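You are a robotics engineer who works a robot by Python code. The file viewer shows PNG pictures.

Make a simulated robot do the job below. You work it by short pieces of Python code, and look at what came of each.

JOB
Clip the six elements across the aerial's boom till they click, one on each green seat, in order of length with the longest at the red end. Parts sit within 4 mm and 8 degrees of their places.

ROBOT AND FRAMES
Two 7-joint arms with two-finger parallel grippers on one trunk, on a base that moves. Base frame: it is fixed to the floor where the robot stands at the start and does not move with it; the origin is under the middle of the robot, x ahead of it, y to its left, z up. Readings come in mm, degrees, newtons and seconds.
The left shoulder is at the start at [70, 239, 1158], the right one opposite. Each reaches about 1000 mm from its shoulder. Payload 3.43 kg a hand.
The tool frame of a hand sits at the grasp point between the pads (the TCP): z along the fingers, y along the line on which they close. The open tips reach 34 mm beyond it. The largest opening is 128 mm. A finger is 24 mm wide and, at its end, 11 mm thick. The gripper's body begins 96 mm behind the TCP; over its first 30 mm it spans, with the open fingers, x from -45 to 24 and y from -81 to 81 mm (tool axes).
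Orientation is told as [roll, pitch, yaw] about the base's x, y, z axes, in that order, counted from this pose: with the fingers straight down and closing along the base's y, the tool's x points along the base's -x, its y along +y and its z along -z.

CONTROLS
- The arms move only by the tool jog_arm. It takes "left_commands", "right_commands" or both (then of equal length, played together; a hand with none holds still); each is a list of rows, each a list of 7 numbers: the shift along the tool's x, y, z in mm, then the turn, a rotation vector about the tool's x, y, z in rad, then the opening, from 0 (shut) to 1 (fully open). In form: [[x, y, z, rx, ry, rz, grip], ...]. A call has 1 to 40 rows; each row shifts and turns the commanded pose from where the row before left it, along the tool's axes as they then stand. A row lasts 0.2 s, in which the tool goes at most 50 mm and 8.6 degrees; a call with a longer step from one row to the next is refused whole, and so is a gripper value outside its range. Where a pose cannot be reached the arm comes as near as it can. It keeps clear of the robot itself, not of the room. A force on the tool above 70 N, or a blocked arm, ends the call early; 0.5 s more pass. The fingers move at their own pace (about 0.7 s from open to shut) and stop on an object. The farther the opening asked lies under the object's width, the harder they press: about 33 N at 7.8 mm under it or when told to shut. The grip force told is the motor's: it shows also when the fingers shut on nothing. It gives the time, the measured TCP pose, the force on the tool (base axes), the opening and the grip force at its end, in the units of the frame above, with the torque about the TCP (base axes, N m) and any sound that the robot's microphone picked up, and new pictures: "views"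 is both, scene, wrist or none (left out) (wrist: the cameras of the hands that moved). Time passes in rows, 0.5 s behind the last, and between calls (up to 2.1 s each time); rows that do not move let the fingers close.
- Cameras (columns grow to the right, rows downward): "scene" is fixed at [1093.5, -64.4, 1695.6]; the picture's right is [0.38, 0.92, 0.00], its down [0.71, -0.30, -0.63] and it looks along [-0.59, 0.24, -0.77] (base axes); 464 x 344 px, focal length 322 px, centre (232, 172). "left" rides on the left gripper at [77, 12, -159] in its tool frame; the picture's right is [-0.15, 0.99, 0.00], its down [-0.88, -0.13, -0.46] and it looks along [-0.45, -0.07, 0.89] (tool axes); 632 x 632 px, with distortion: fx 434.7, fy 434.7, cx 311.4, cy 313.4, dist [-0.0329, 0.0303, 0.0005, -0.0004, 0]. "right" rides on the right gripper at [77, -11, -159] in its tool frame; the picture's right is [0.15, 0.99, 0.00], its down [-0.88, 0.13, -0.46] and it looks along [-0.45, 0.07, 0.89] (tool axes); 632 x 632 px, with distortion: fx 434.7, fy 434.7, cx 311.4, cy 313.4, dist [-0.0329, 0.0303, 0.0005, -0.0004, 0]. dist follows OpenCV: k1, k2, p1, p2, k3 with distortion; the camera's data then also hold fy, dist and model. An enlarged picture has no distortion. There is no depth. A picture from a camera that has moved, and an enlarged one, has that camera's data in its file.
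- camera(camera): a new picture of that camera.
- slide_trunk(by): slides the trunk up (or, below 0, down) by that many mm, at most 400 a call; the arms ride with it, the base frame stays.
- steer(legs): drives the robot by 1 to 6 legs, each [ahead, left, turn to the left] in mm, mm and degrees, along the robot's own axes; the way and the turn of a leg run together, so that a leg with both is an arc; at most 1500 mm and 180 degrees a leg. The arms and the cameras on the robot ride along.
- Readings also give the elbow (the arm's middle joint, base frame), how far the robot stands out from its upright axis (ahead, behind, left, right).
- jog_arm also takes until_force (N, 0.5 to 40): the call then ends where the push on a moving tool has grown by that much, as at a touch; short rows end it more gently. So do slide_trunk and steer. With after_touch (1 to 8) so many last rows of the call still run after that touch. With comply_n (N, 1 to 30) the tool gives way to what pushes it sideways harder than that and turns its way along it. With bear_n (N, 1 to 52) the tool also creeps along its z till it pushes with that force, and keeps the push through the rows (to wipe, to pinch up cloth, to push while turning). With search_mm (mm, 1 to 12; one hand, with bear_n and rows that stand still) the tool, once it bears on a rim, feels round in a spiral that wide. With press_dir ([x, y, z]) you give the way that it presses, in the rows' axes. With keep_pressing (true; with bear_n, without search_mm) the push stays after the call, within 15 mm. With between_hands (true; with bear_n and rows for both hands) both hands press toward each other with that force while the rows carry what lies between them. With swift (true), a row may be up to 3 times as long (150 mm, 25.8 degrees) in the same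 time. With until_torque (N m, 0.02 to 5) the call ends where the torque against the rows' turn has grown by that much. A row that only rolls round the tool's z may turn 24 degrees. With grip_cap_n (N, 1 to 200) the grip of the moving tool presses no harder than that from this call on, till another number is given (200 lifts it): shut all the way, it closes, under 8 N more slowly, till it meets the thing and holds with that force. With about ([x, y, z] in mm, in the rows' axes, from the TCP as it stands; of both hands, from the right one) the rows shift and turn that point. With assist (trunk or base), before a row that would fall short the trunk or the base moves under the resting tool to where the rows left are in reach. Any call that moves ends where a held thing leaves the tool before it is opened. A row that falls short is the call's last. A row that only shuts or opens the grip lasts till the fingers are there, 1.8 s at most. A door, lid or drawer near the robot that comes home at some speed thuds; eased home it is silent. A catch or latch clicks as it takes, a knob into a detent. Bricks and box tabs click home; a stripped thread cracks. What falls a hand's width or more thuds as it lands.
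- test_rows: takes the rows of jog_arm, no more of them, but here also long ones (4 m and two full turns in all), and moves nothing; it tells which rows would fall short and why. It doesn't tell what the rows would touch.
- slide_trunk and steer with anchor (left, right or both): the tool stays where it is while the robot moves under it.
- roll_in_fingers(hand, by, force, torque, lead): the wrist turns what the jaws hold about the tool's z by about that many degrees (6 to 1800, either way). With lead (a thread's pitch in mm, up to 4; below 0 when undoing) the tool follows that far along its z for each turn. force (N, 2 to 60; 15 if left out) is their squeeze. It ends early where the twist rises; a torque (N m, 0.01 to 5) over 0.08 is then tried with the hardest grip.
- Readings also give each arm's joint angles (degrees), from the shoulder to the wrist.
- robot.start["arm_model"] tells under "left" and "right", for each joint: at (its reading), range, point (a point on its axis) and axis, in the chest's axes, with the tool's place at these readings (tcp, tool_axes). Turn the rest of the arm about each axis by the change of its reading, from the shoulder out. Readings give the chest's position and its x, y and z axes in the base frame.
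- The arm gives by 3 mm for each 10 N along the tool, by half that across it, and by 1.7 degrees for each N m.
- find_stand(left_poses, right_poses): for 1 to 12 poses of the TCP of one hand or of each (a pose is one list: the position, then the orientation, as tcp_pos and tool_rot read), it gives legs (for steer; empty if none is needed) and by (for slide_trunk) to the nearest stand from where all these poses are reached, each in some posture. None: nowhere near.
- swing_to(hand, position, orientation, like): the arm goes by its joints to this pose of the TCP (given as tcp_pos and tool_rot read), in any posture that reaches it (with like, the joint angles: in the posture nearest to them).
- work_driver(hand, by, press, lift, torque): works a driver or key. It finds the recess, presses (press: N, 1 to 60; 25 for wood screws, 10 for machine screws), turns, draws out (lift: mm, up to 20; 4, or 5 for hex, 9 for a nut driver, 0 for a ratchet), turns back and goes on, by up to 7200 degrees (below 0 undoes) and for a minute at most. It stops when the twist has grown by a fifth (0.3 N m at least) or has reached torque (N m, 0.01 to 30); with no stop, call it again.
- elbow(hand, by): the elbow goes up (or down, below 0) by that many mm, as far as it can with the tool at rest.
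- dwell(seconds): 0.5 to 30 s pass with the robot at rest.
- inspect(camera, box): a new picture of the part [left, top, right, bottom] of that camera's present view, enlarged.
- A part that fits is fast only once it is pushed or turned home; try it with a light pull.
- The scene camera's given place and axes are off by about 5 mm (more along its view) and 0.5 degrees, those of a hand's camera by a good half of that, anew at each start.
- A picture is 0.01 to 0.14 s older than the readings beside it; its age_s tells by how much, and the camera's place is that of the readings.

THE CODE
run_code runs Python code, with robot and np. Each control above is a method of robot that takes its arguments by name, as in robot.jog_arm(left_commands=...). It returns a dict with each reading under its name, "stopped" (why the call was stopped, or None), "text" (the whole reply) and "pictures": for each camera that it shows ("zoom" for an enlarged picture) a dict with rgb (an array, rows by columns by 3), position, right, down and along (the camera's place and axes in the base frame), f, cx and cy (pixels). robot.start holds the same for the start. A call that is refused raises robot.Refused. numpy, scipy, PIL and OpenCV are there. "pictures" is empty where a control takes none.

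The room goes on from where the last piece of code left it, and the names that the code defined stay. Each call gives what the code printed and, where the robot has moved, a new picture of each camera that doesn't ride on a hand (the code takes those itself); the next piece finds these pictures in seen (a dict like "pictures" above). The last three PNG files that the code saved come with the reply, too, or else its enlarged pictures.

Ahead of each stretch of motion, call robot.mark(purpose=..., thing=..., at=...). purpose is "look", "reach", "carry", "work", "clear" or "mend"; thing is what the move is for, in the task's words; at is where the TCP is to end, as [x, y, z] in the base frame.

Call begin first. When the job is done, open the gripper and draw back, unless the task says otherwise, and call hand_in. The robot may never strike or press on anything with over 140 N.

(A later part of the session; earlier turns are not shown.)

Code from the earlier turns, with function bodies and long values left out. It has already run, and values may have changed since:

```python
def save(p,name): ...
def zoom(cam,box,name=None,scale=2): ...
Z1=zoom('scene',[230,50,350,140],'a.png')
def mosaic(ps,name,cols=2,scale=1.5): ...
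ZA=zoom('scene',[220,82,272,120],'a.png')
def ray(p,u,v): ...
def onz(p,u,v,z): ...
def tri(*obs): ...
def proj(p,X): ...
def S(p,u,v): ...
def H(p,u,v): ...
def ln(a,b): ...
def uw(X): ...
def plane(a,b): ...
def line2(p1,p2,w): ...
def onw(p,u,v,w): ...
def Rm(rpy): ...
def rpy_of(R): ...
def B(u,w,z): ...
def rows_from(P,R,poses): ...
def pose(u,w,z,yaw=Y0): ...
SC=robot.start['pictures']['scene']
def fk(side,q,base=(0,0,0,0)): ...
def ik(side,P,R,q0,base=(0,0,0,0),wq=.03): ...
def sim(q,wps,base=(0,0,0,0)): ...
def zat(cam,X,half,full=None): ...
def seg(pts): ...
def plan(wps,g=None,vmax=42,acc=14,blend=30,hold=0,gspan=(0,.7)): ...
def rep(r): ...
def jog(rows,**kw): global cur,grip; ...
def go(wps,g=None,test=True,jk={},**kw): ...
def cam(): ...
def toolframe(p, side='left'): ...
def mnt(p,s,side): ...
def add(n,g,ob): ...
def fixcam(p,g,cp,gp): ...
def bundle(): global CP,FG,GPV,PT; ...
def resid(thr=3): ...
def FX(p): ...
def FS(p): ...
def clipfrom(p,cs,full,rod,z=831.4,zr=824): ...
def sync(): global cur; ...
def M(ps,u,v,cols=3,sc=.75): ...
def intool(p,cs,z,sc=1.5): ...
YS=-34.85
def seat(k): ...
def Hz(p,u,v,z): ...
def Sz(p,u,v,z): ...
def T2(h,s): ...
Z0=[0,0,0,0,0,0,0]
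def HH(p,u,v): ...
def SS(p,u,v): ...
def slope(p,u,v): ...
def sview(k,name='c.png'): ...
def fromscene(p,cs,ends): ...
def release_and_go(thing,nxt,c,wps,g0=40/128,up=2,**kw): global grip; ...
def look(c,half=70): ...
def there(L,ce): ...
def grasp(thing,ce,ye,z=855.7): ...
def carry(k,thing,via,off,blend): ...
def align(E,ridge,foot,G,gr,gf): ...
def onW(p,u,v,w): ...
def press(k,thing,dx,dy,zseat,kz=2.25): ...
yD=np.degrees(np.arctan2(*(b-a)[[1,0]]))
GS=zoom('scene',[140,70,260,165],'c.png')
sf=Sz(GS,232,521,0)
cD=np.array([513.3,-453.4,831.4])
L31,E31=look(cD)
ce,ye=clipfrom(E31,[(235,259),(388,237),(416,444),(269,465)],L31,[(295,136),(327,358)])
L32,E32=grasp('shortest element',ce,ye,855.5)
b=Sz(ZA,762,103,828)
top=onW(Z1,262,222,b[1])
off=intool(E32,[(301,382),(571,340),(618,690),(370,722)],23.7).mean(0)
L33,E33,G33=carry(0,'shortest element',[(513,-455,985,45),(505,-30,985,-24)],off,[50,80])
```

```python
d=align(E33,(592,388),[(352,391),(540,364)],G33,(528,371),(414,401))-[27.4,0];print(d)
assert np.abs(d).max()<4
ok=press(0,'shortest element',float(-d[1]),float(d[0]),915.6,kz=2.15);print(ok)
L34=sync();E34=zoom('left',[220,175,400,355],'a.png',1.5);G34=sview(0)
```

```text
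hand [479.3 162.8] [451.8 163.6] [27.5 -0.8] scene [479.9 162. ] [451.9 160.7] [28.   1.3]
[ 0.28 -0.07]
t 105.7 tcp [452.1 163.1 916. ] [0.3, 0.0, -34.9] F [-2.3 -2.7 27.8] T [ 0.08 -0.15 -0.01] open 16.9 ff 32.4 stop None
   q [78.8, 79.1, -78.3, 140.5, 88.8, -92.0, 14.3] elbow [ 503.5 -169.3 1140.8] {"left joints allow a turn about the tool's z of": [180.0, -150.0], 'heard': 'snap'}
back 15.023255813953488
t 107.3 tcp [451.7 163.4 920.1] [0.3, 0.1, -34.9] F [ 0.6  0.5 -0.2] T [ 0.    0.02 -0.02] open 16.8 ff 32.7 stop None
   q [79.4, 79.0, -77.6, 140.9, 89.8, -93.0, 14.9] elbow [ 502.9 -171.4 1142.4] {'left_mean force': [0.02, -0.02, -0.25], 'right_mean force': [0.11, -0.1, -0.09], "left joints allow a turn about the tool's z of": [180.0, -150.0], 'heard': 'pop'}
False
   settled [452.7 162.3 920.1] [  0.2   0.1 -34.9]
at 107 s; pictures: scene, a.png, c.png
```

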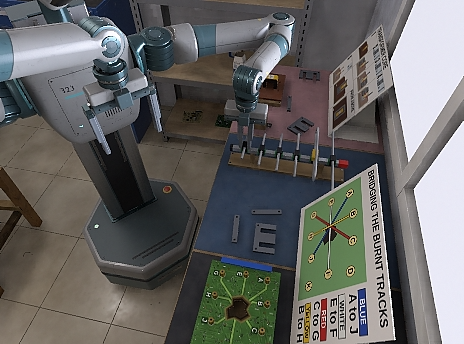

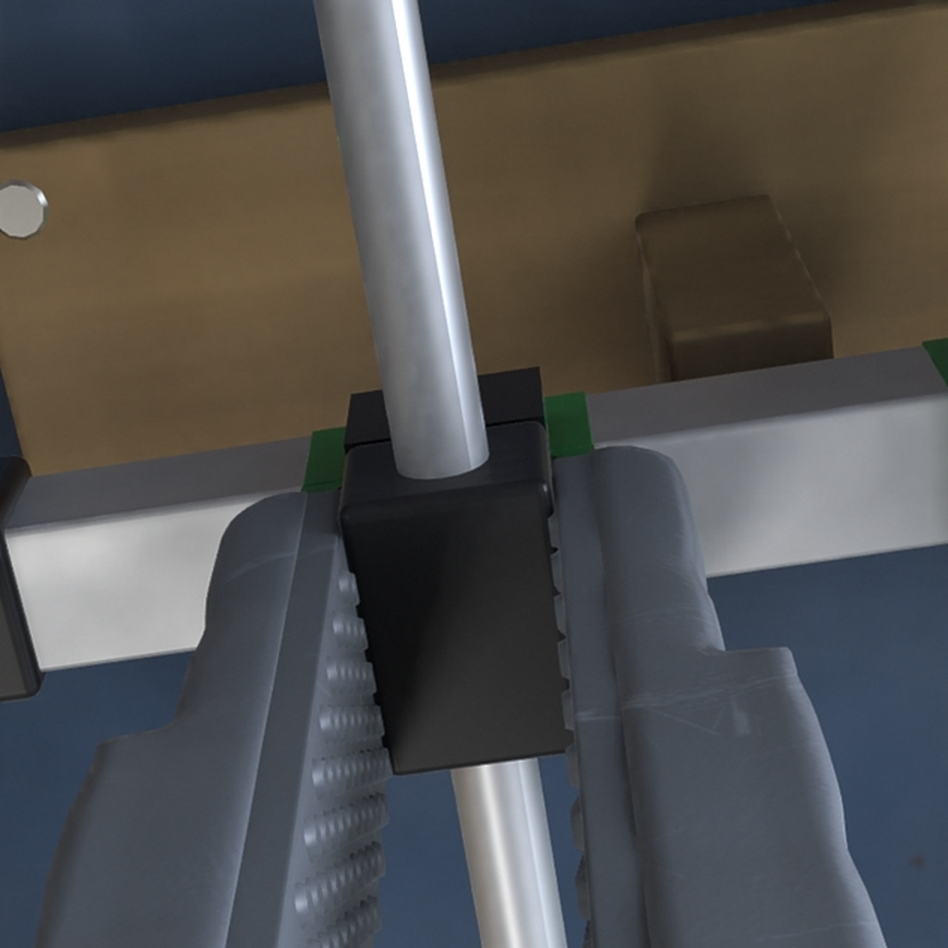

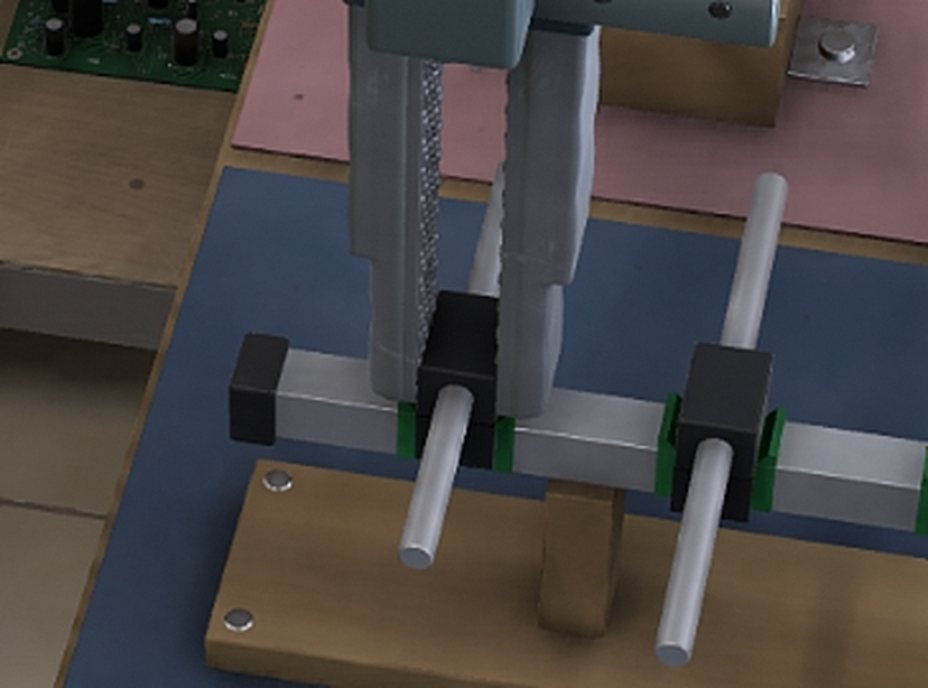

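```python
su,sw=seat(0)
robot.mark(purpose='mend',thing='shortest element',at=[float(x) for x in B(su,sw,934)])
jog([[0,0,-4,0,0,0,0],[0,0,-6,0,0,0,0],[0,0,-4,0,0,0,0]])
robot.mark(purpose='work',thing='shortest element',at=[float(x) for x in B(su,sw,916)])
r=jog([[0,0,2.8,0,0,0,0]]*10,until_force=35)
assert 'snap' in str(r.get('heard'))
dd=r['left_tcp_pos'][2]-906.1+1.6;print(dd)
r=jog([[0,0,-dd/4,0,0,0,0]]*4+[Z0]*2)
L35=sync();E35=zoom('left',[220,175,400,355],'a.png',1.5);G35=sview(0)
```

```text
t 108.3 tcp [451.5 163.3 932.3] [0.3, 0.1, -34.9] F [-0.3 -0.1 -0.5] T [-0.02  0.05 -0.03] open 16.8 ff 33.2 stop None
   q [80.7, 78.9, -76.4, 141.0, 91.9, -94.4, 15.1] elbow [ 502.3 -170.9 1144.2] {"left joints allow a turn about the tool's z of": [180.0, -150.0]}
t 110.7 tcp [451.7 163.4 915.3] [0.4, 0.1, -35.0] F [-0.8 -3.2 26.4] T [ 0.08 -0.14 -0.02] open 16.8 ff 33.4 stop None
   q [78.0, 79.0, -77.6, 140.6, 88.7, -92.3, 14.6] elbow [ 503.5 -168.5 1141.2] {"left joints allow a turn about the tool's z of": [180.0, -150.0], 'heard': 'snap'}
10.799999999999931
t 111.9 tcp [451.7 163.4 915.3] [0.2, 0.1, -34.9] F [-2.1 -1.3 -3.2] T [-0.06  0.02  0.03] open 16.8 ff 33.2 stop None
   q [78.1, 79.0, -77.3, 141.0, 89.0, -92.6, 14.9] elbow [ 503.3 -172.1 1139.1] {'left_mean force': [-1.97, -0.96, -2.43], 'right_mean force': [-0.04, 0.03, 0.1], "left joints allow a turn about the tool's z of": [180.0, -150.0]}
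   settled [452.3 163.2 915.7] [  0.3   0.  -34.8]
at 112 s; pictures: scene, a.png, c.png
```

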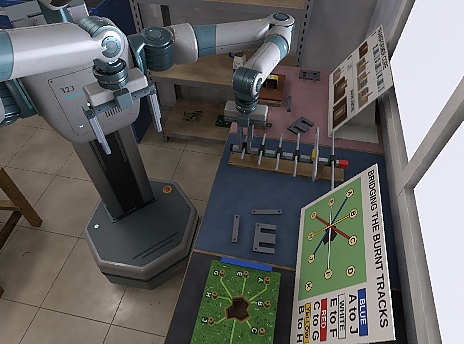

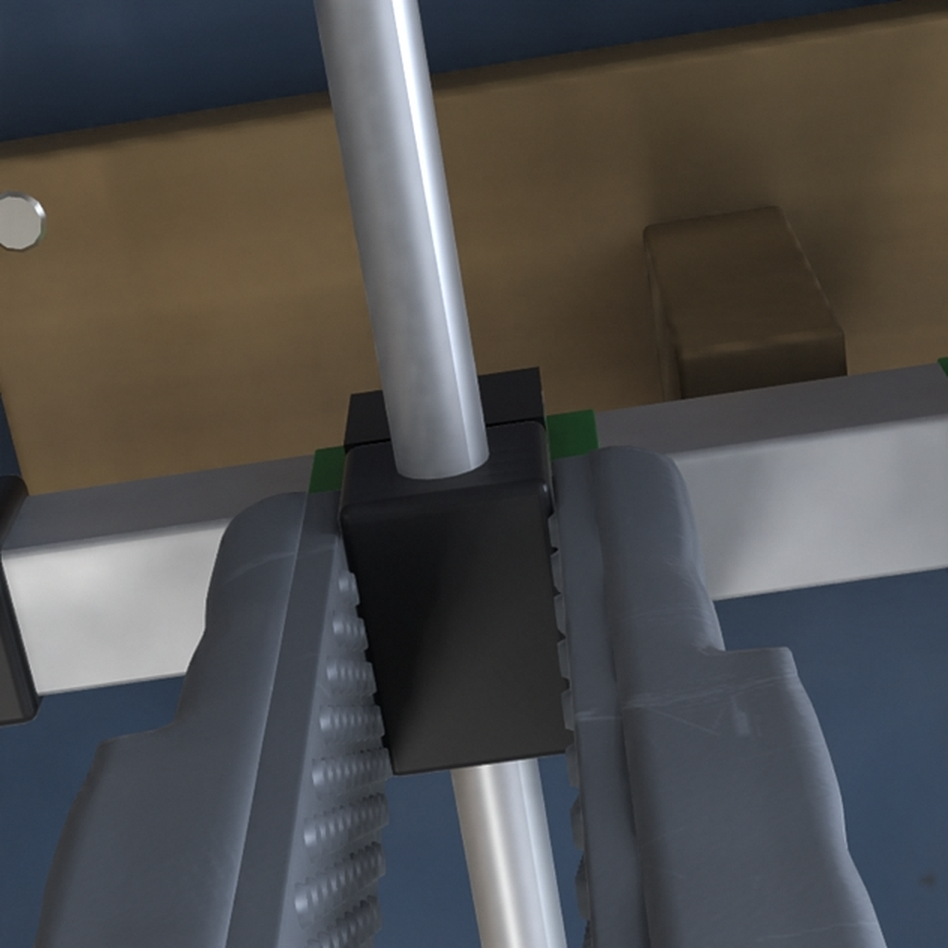

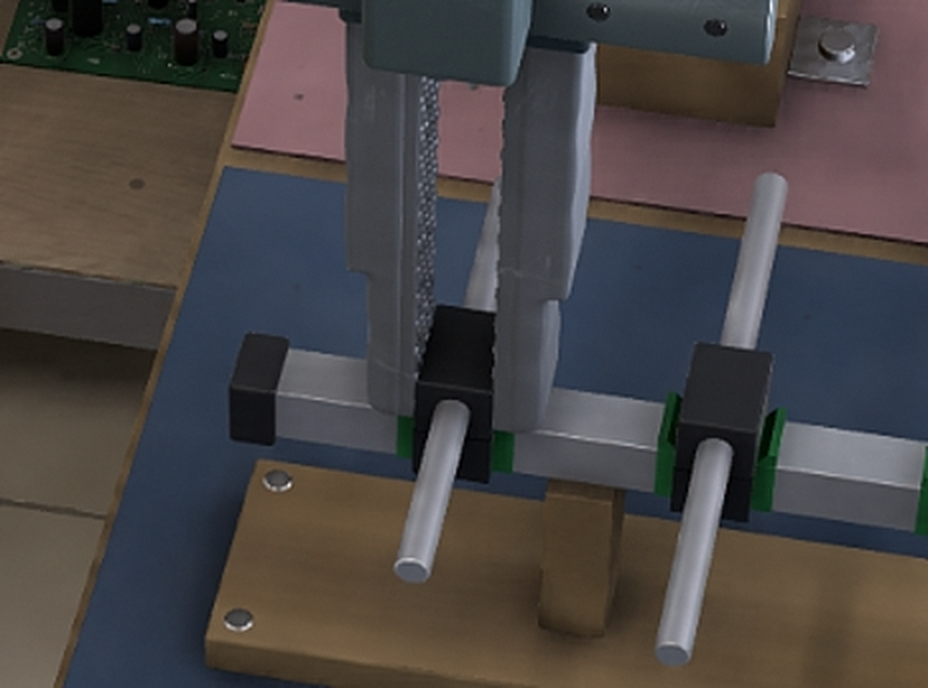

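```python
g0=40/128
pre=[[0,0,1,0,0,0,0],[0,0,0,0,0,0,g0]];grip=g0
rows=plan([(453,163,985,YS),(530,110,1100,YS)],g=1.0,gspan=(.35,1),blend=40,hold=1)
t=robot.test_rows(left_commands=pre+rows)['text'];print(t);assert 'every row' in t
robot.mark(purpose='clear',thing='shortest element',at=[float(x) for x in B(530,110,1100)])
jog(pre);jog(rows)
LF=sync();save(LF,'l.png')
GF=zoom('scene',[224,115,360,200],'a.png',2.5)
SF=robot.camera(camera='scene')['pictures']['scene'];mosaic([SC,SF],'c.png',2,1.6)
```

```text
every row is in reach
t 112.9 tcp [453.1 162.8 915.6] [0.2, 0.1, -34.9] F [-0.4  0.4 -0.1] T [-0.01 -0.02  0.03] open 39.9 ff 0.1 stop None
   q [78.1, 79.1, -77.2, 140.8, 89.1, -92.5, 14.6] elbow [ 504.2 -170.7 1141.3] {"left joints allow a turn about the tool's z of": [180.0, -150.0]}
t 115.1 tcp [ 530.4  109.4 1100.3] [-0.4, -0.1, -34.9] F [-0.3 -0.2  0.5] T [-0.04  0.01  0.03] open 127.5 ff 0.0 stop None
   q [99.3, 81.7, -67.9, 122.4, 109.3, -115.1, -1.5] elbow [ 492.2 -188.9 1187.5] {"left joints allow a turn about the tool's z of": [170.0, -170.0]}
   settled [ 530.2  110.2 1099.6] [ -0.3  -0.1 -34.9]
at 115 s; pictures: scene, l.png, a.png, c.png
```

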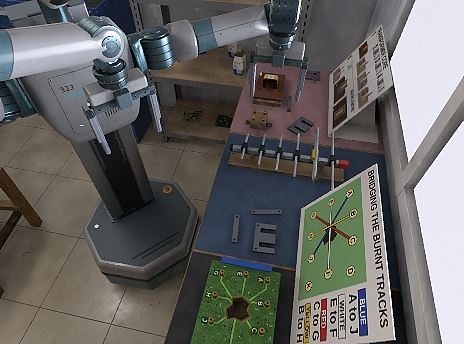

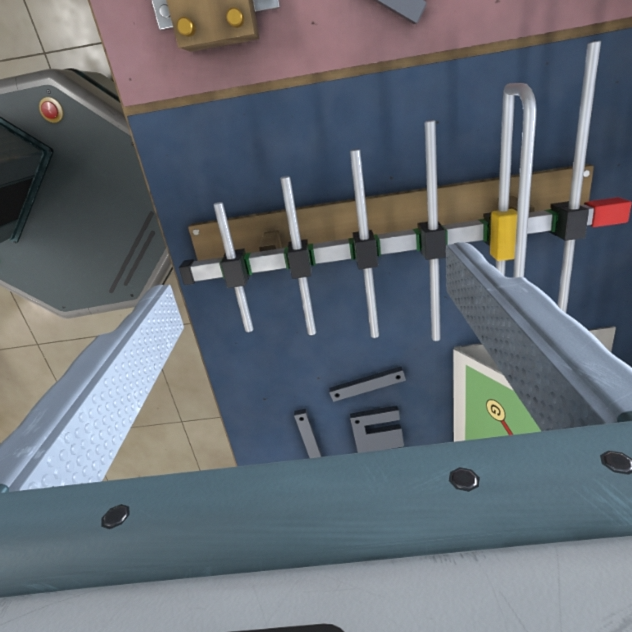

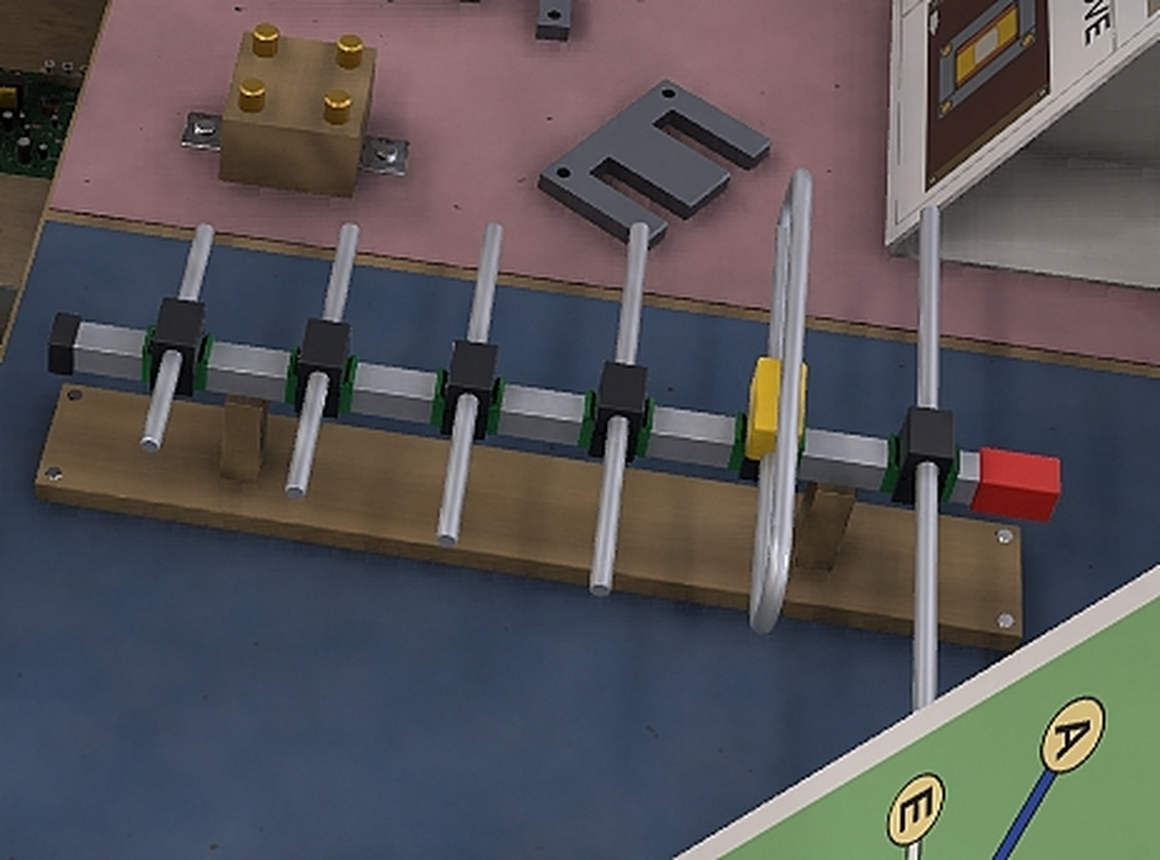

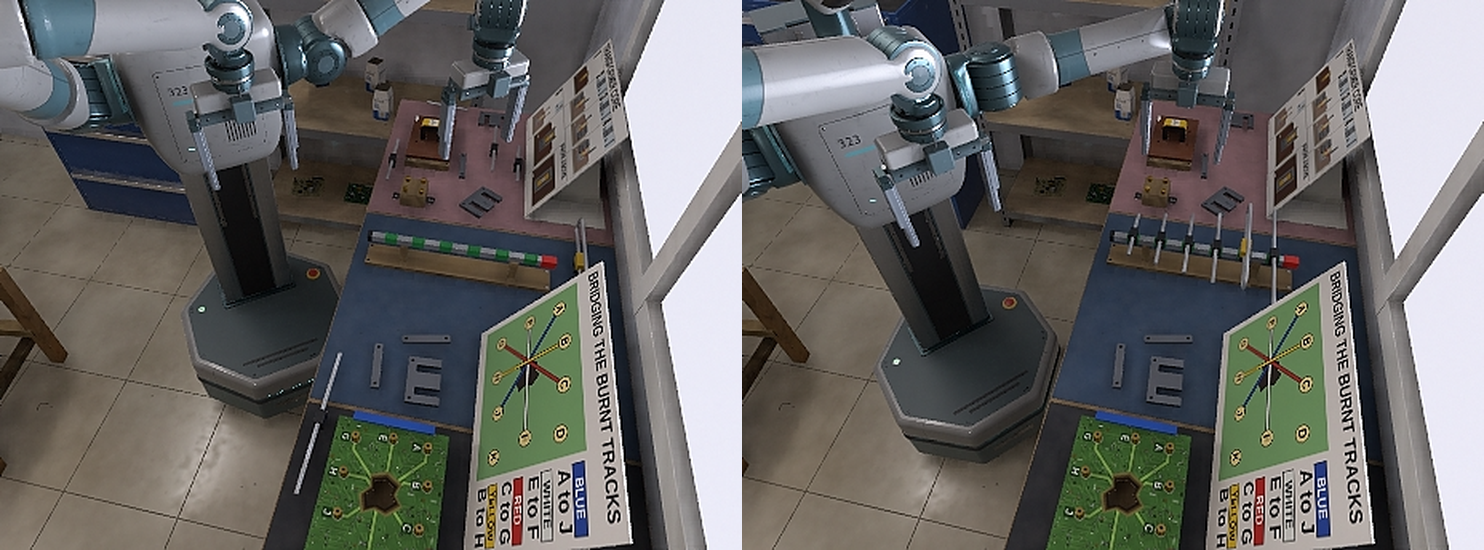

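```python
def g(u,v,z): return uw(onz(FS(GF),(u+.5)/2.5-.5,(v+.5)/2.5-.5,z))
for k,(a,b,z) in enumerate([((205,229),(150,443),885.5),((350,229),(295,491),885.5),((493,229),(447,540),885.5),((639,228),(600,590),885.5),((801,185),(774,570),928),((930,211),(924,700),885.5)]):
    A=g(*a,z);Bq=g(*b,z);su,sw=seat(k);uc=A[0]+(Bq[0]-A[0])*(sw-A[1])/(Bq[1]-A[1])
    print(k,'off along',round(uc-su,1),'half length',round(sw+.8-A[1],1),round(Bq[1]-sw-.8,1),'angle',np.degrees(np.arctan2(Bq[0]-A[0],Bq[1]-A[1])).round(1))
```

```text
0 off along -0.6 half length 62.4 61.3 angle -0.3
1 off along -0.6 half length 74.7 74.6 angle -0.3
2 off along -0.7 half length 86.8 87.4 angle 0.2
3 off along -0.7 half length 99.7 100.2 angle -0.1
4 off along -2.3 half length 92.2 113.7 angle -0.7
5 off along -0.5 half length 134.9 128.1 angle -0.1
at 115 s; pictures: none, as the robot has not moved
```

Request:
hand_in()

```text
Handed in.
```

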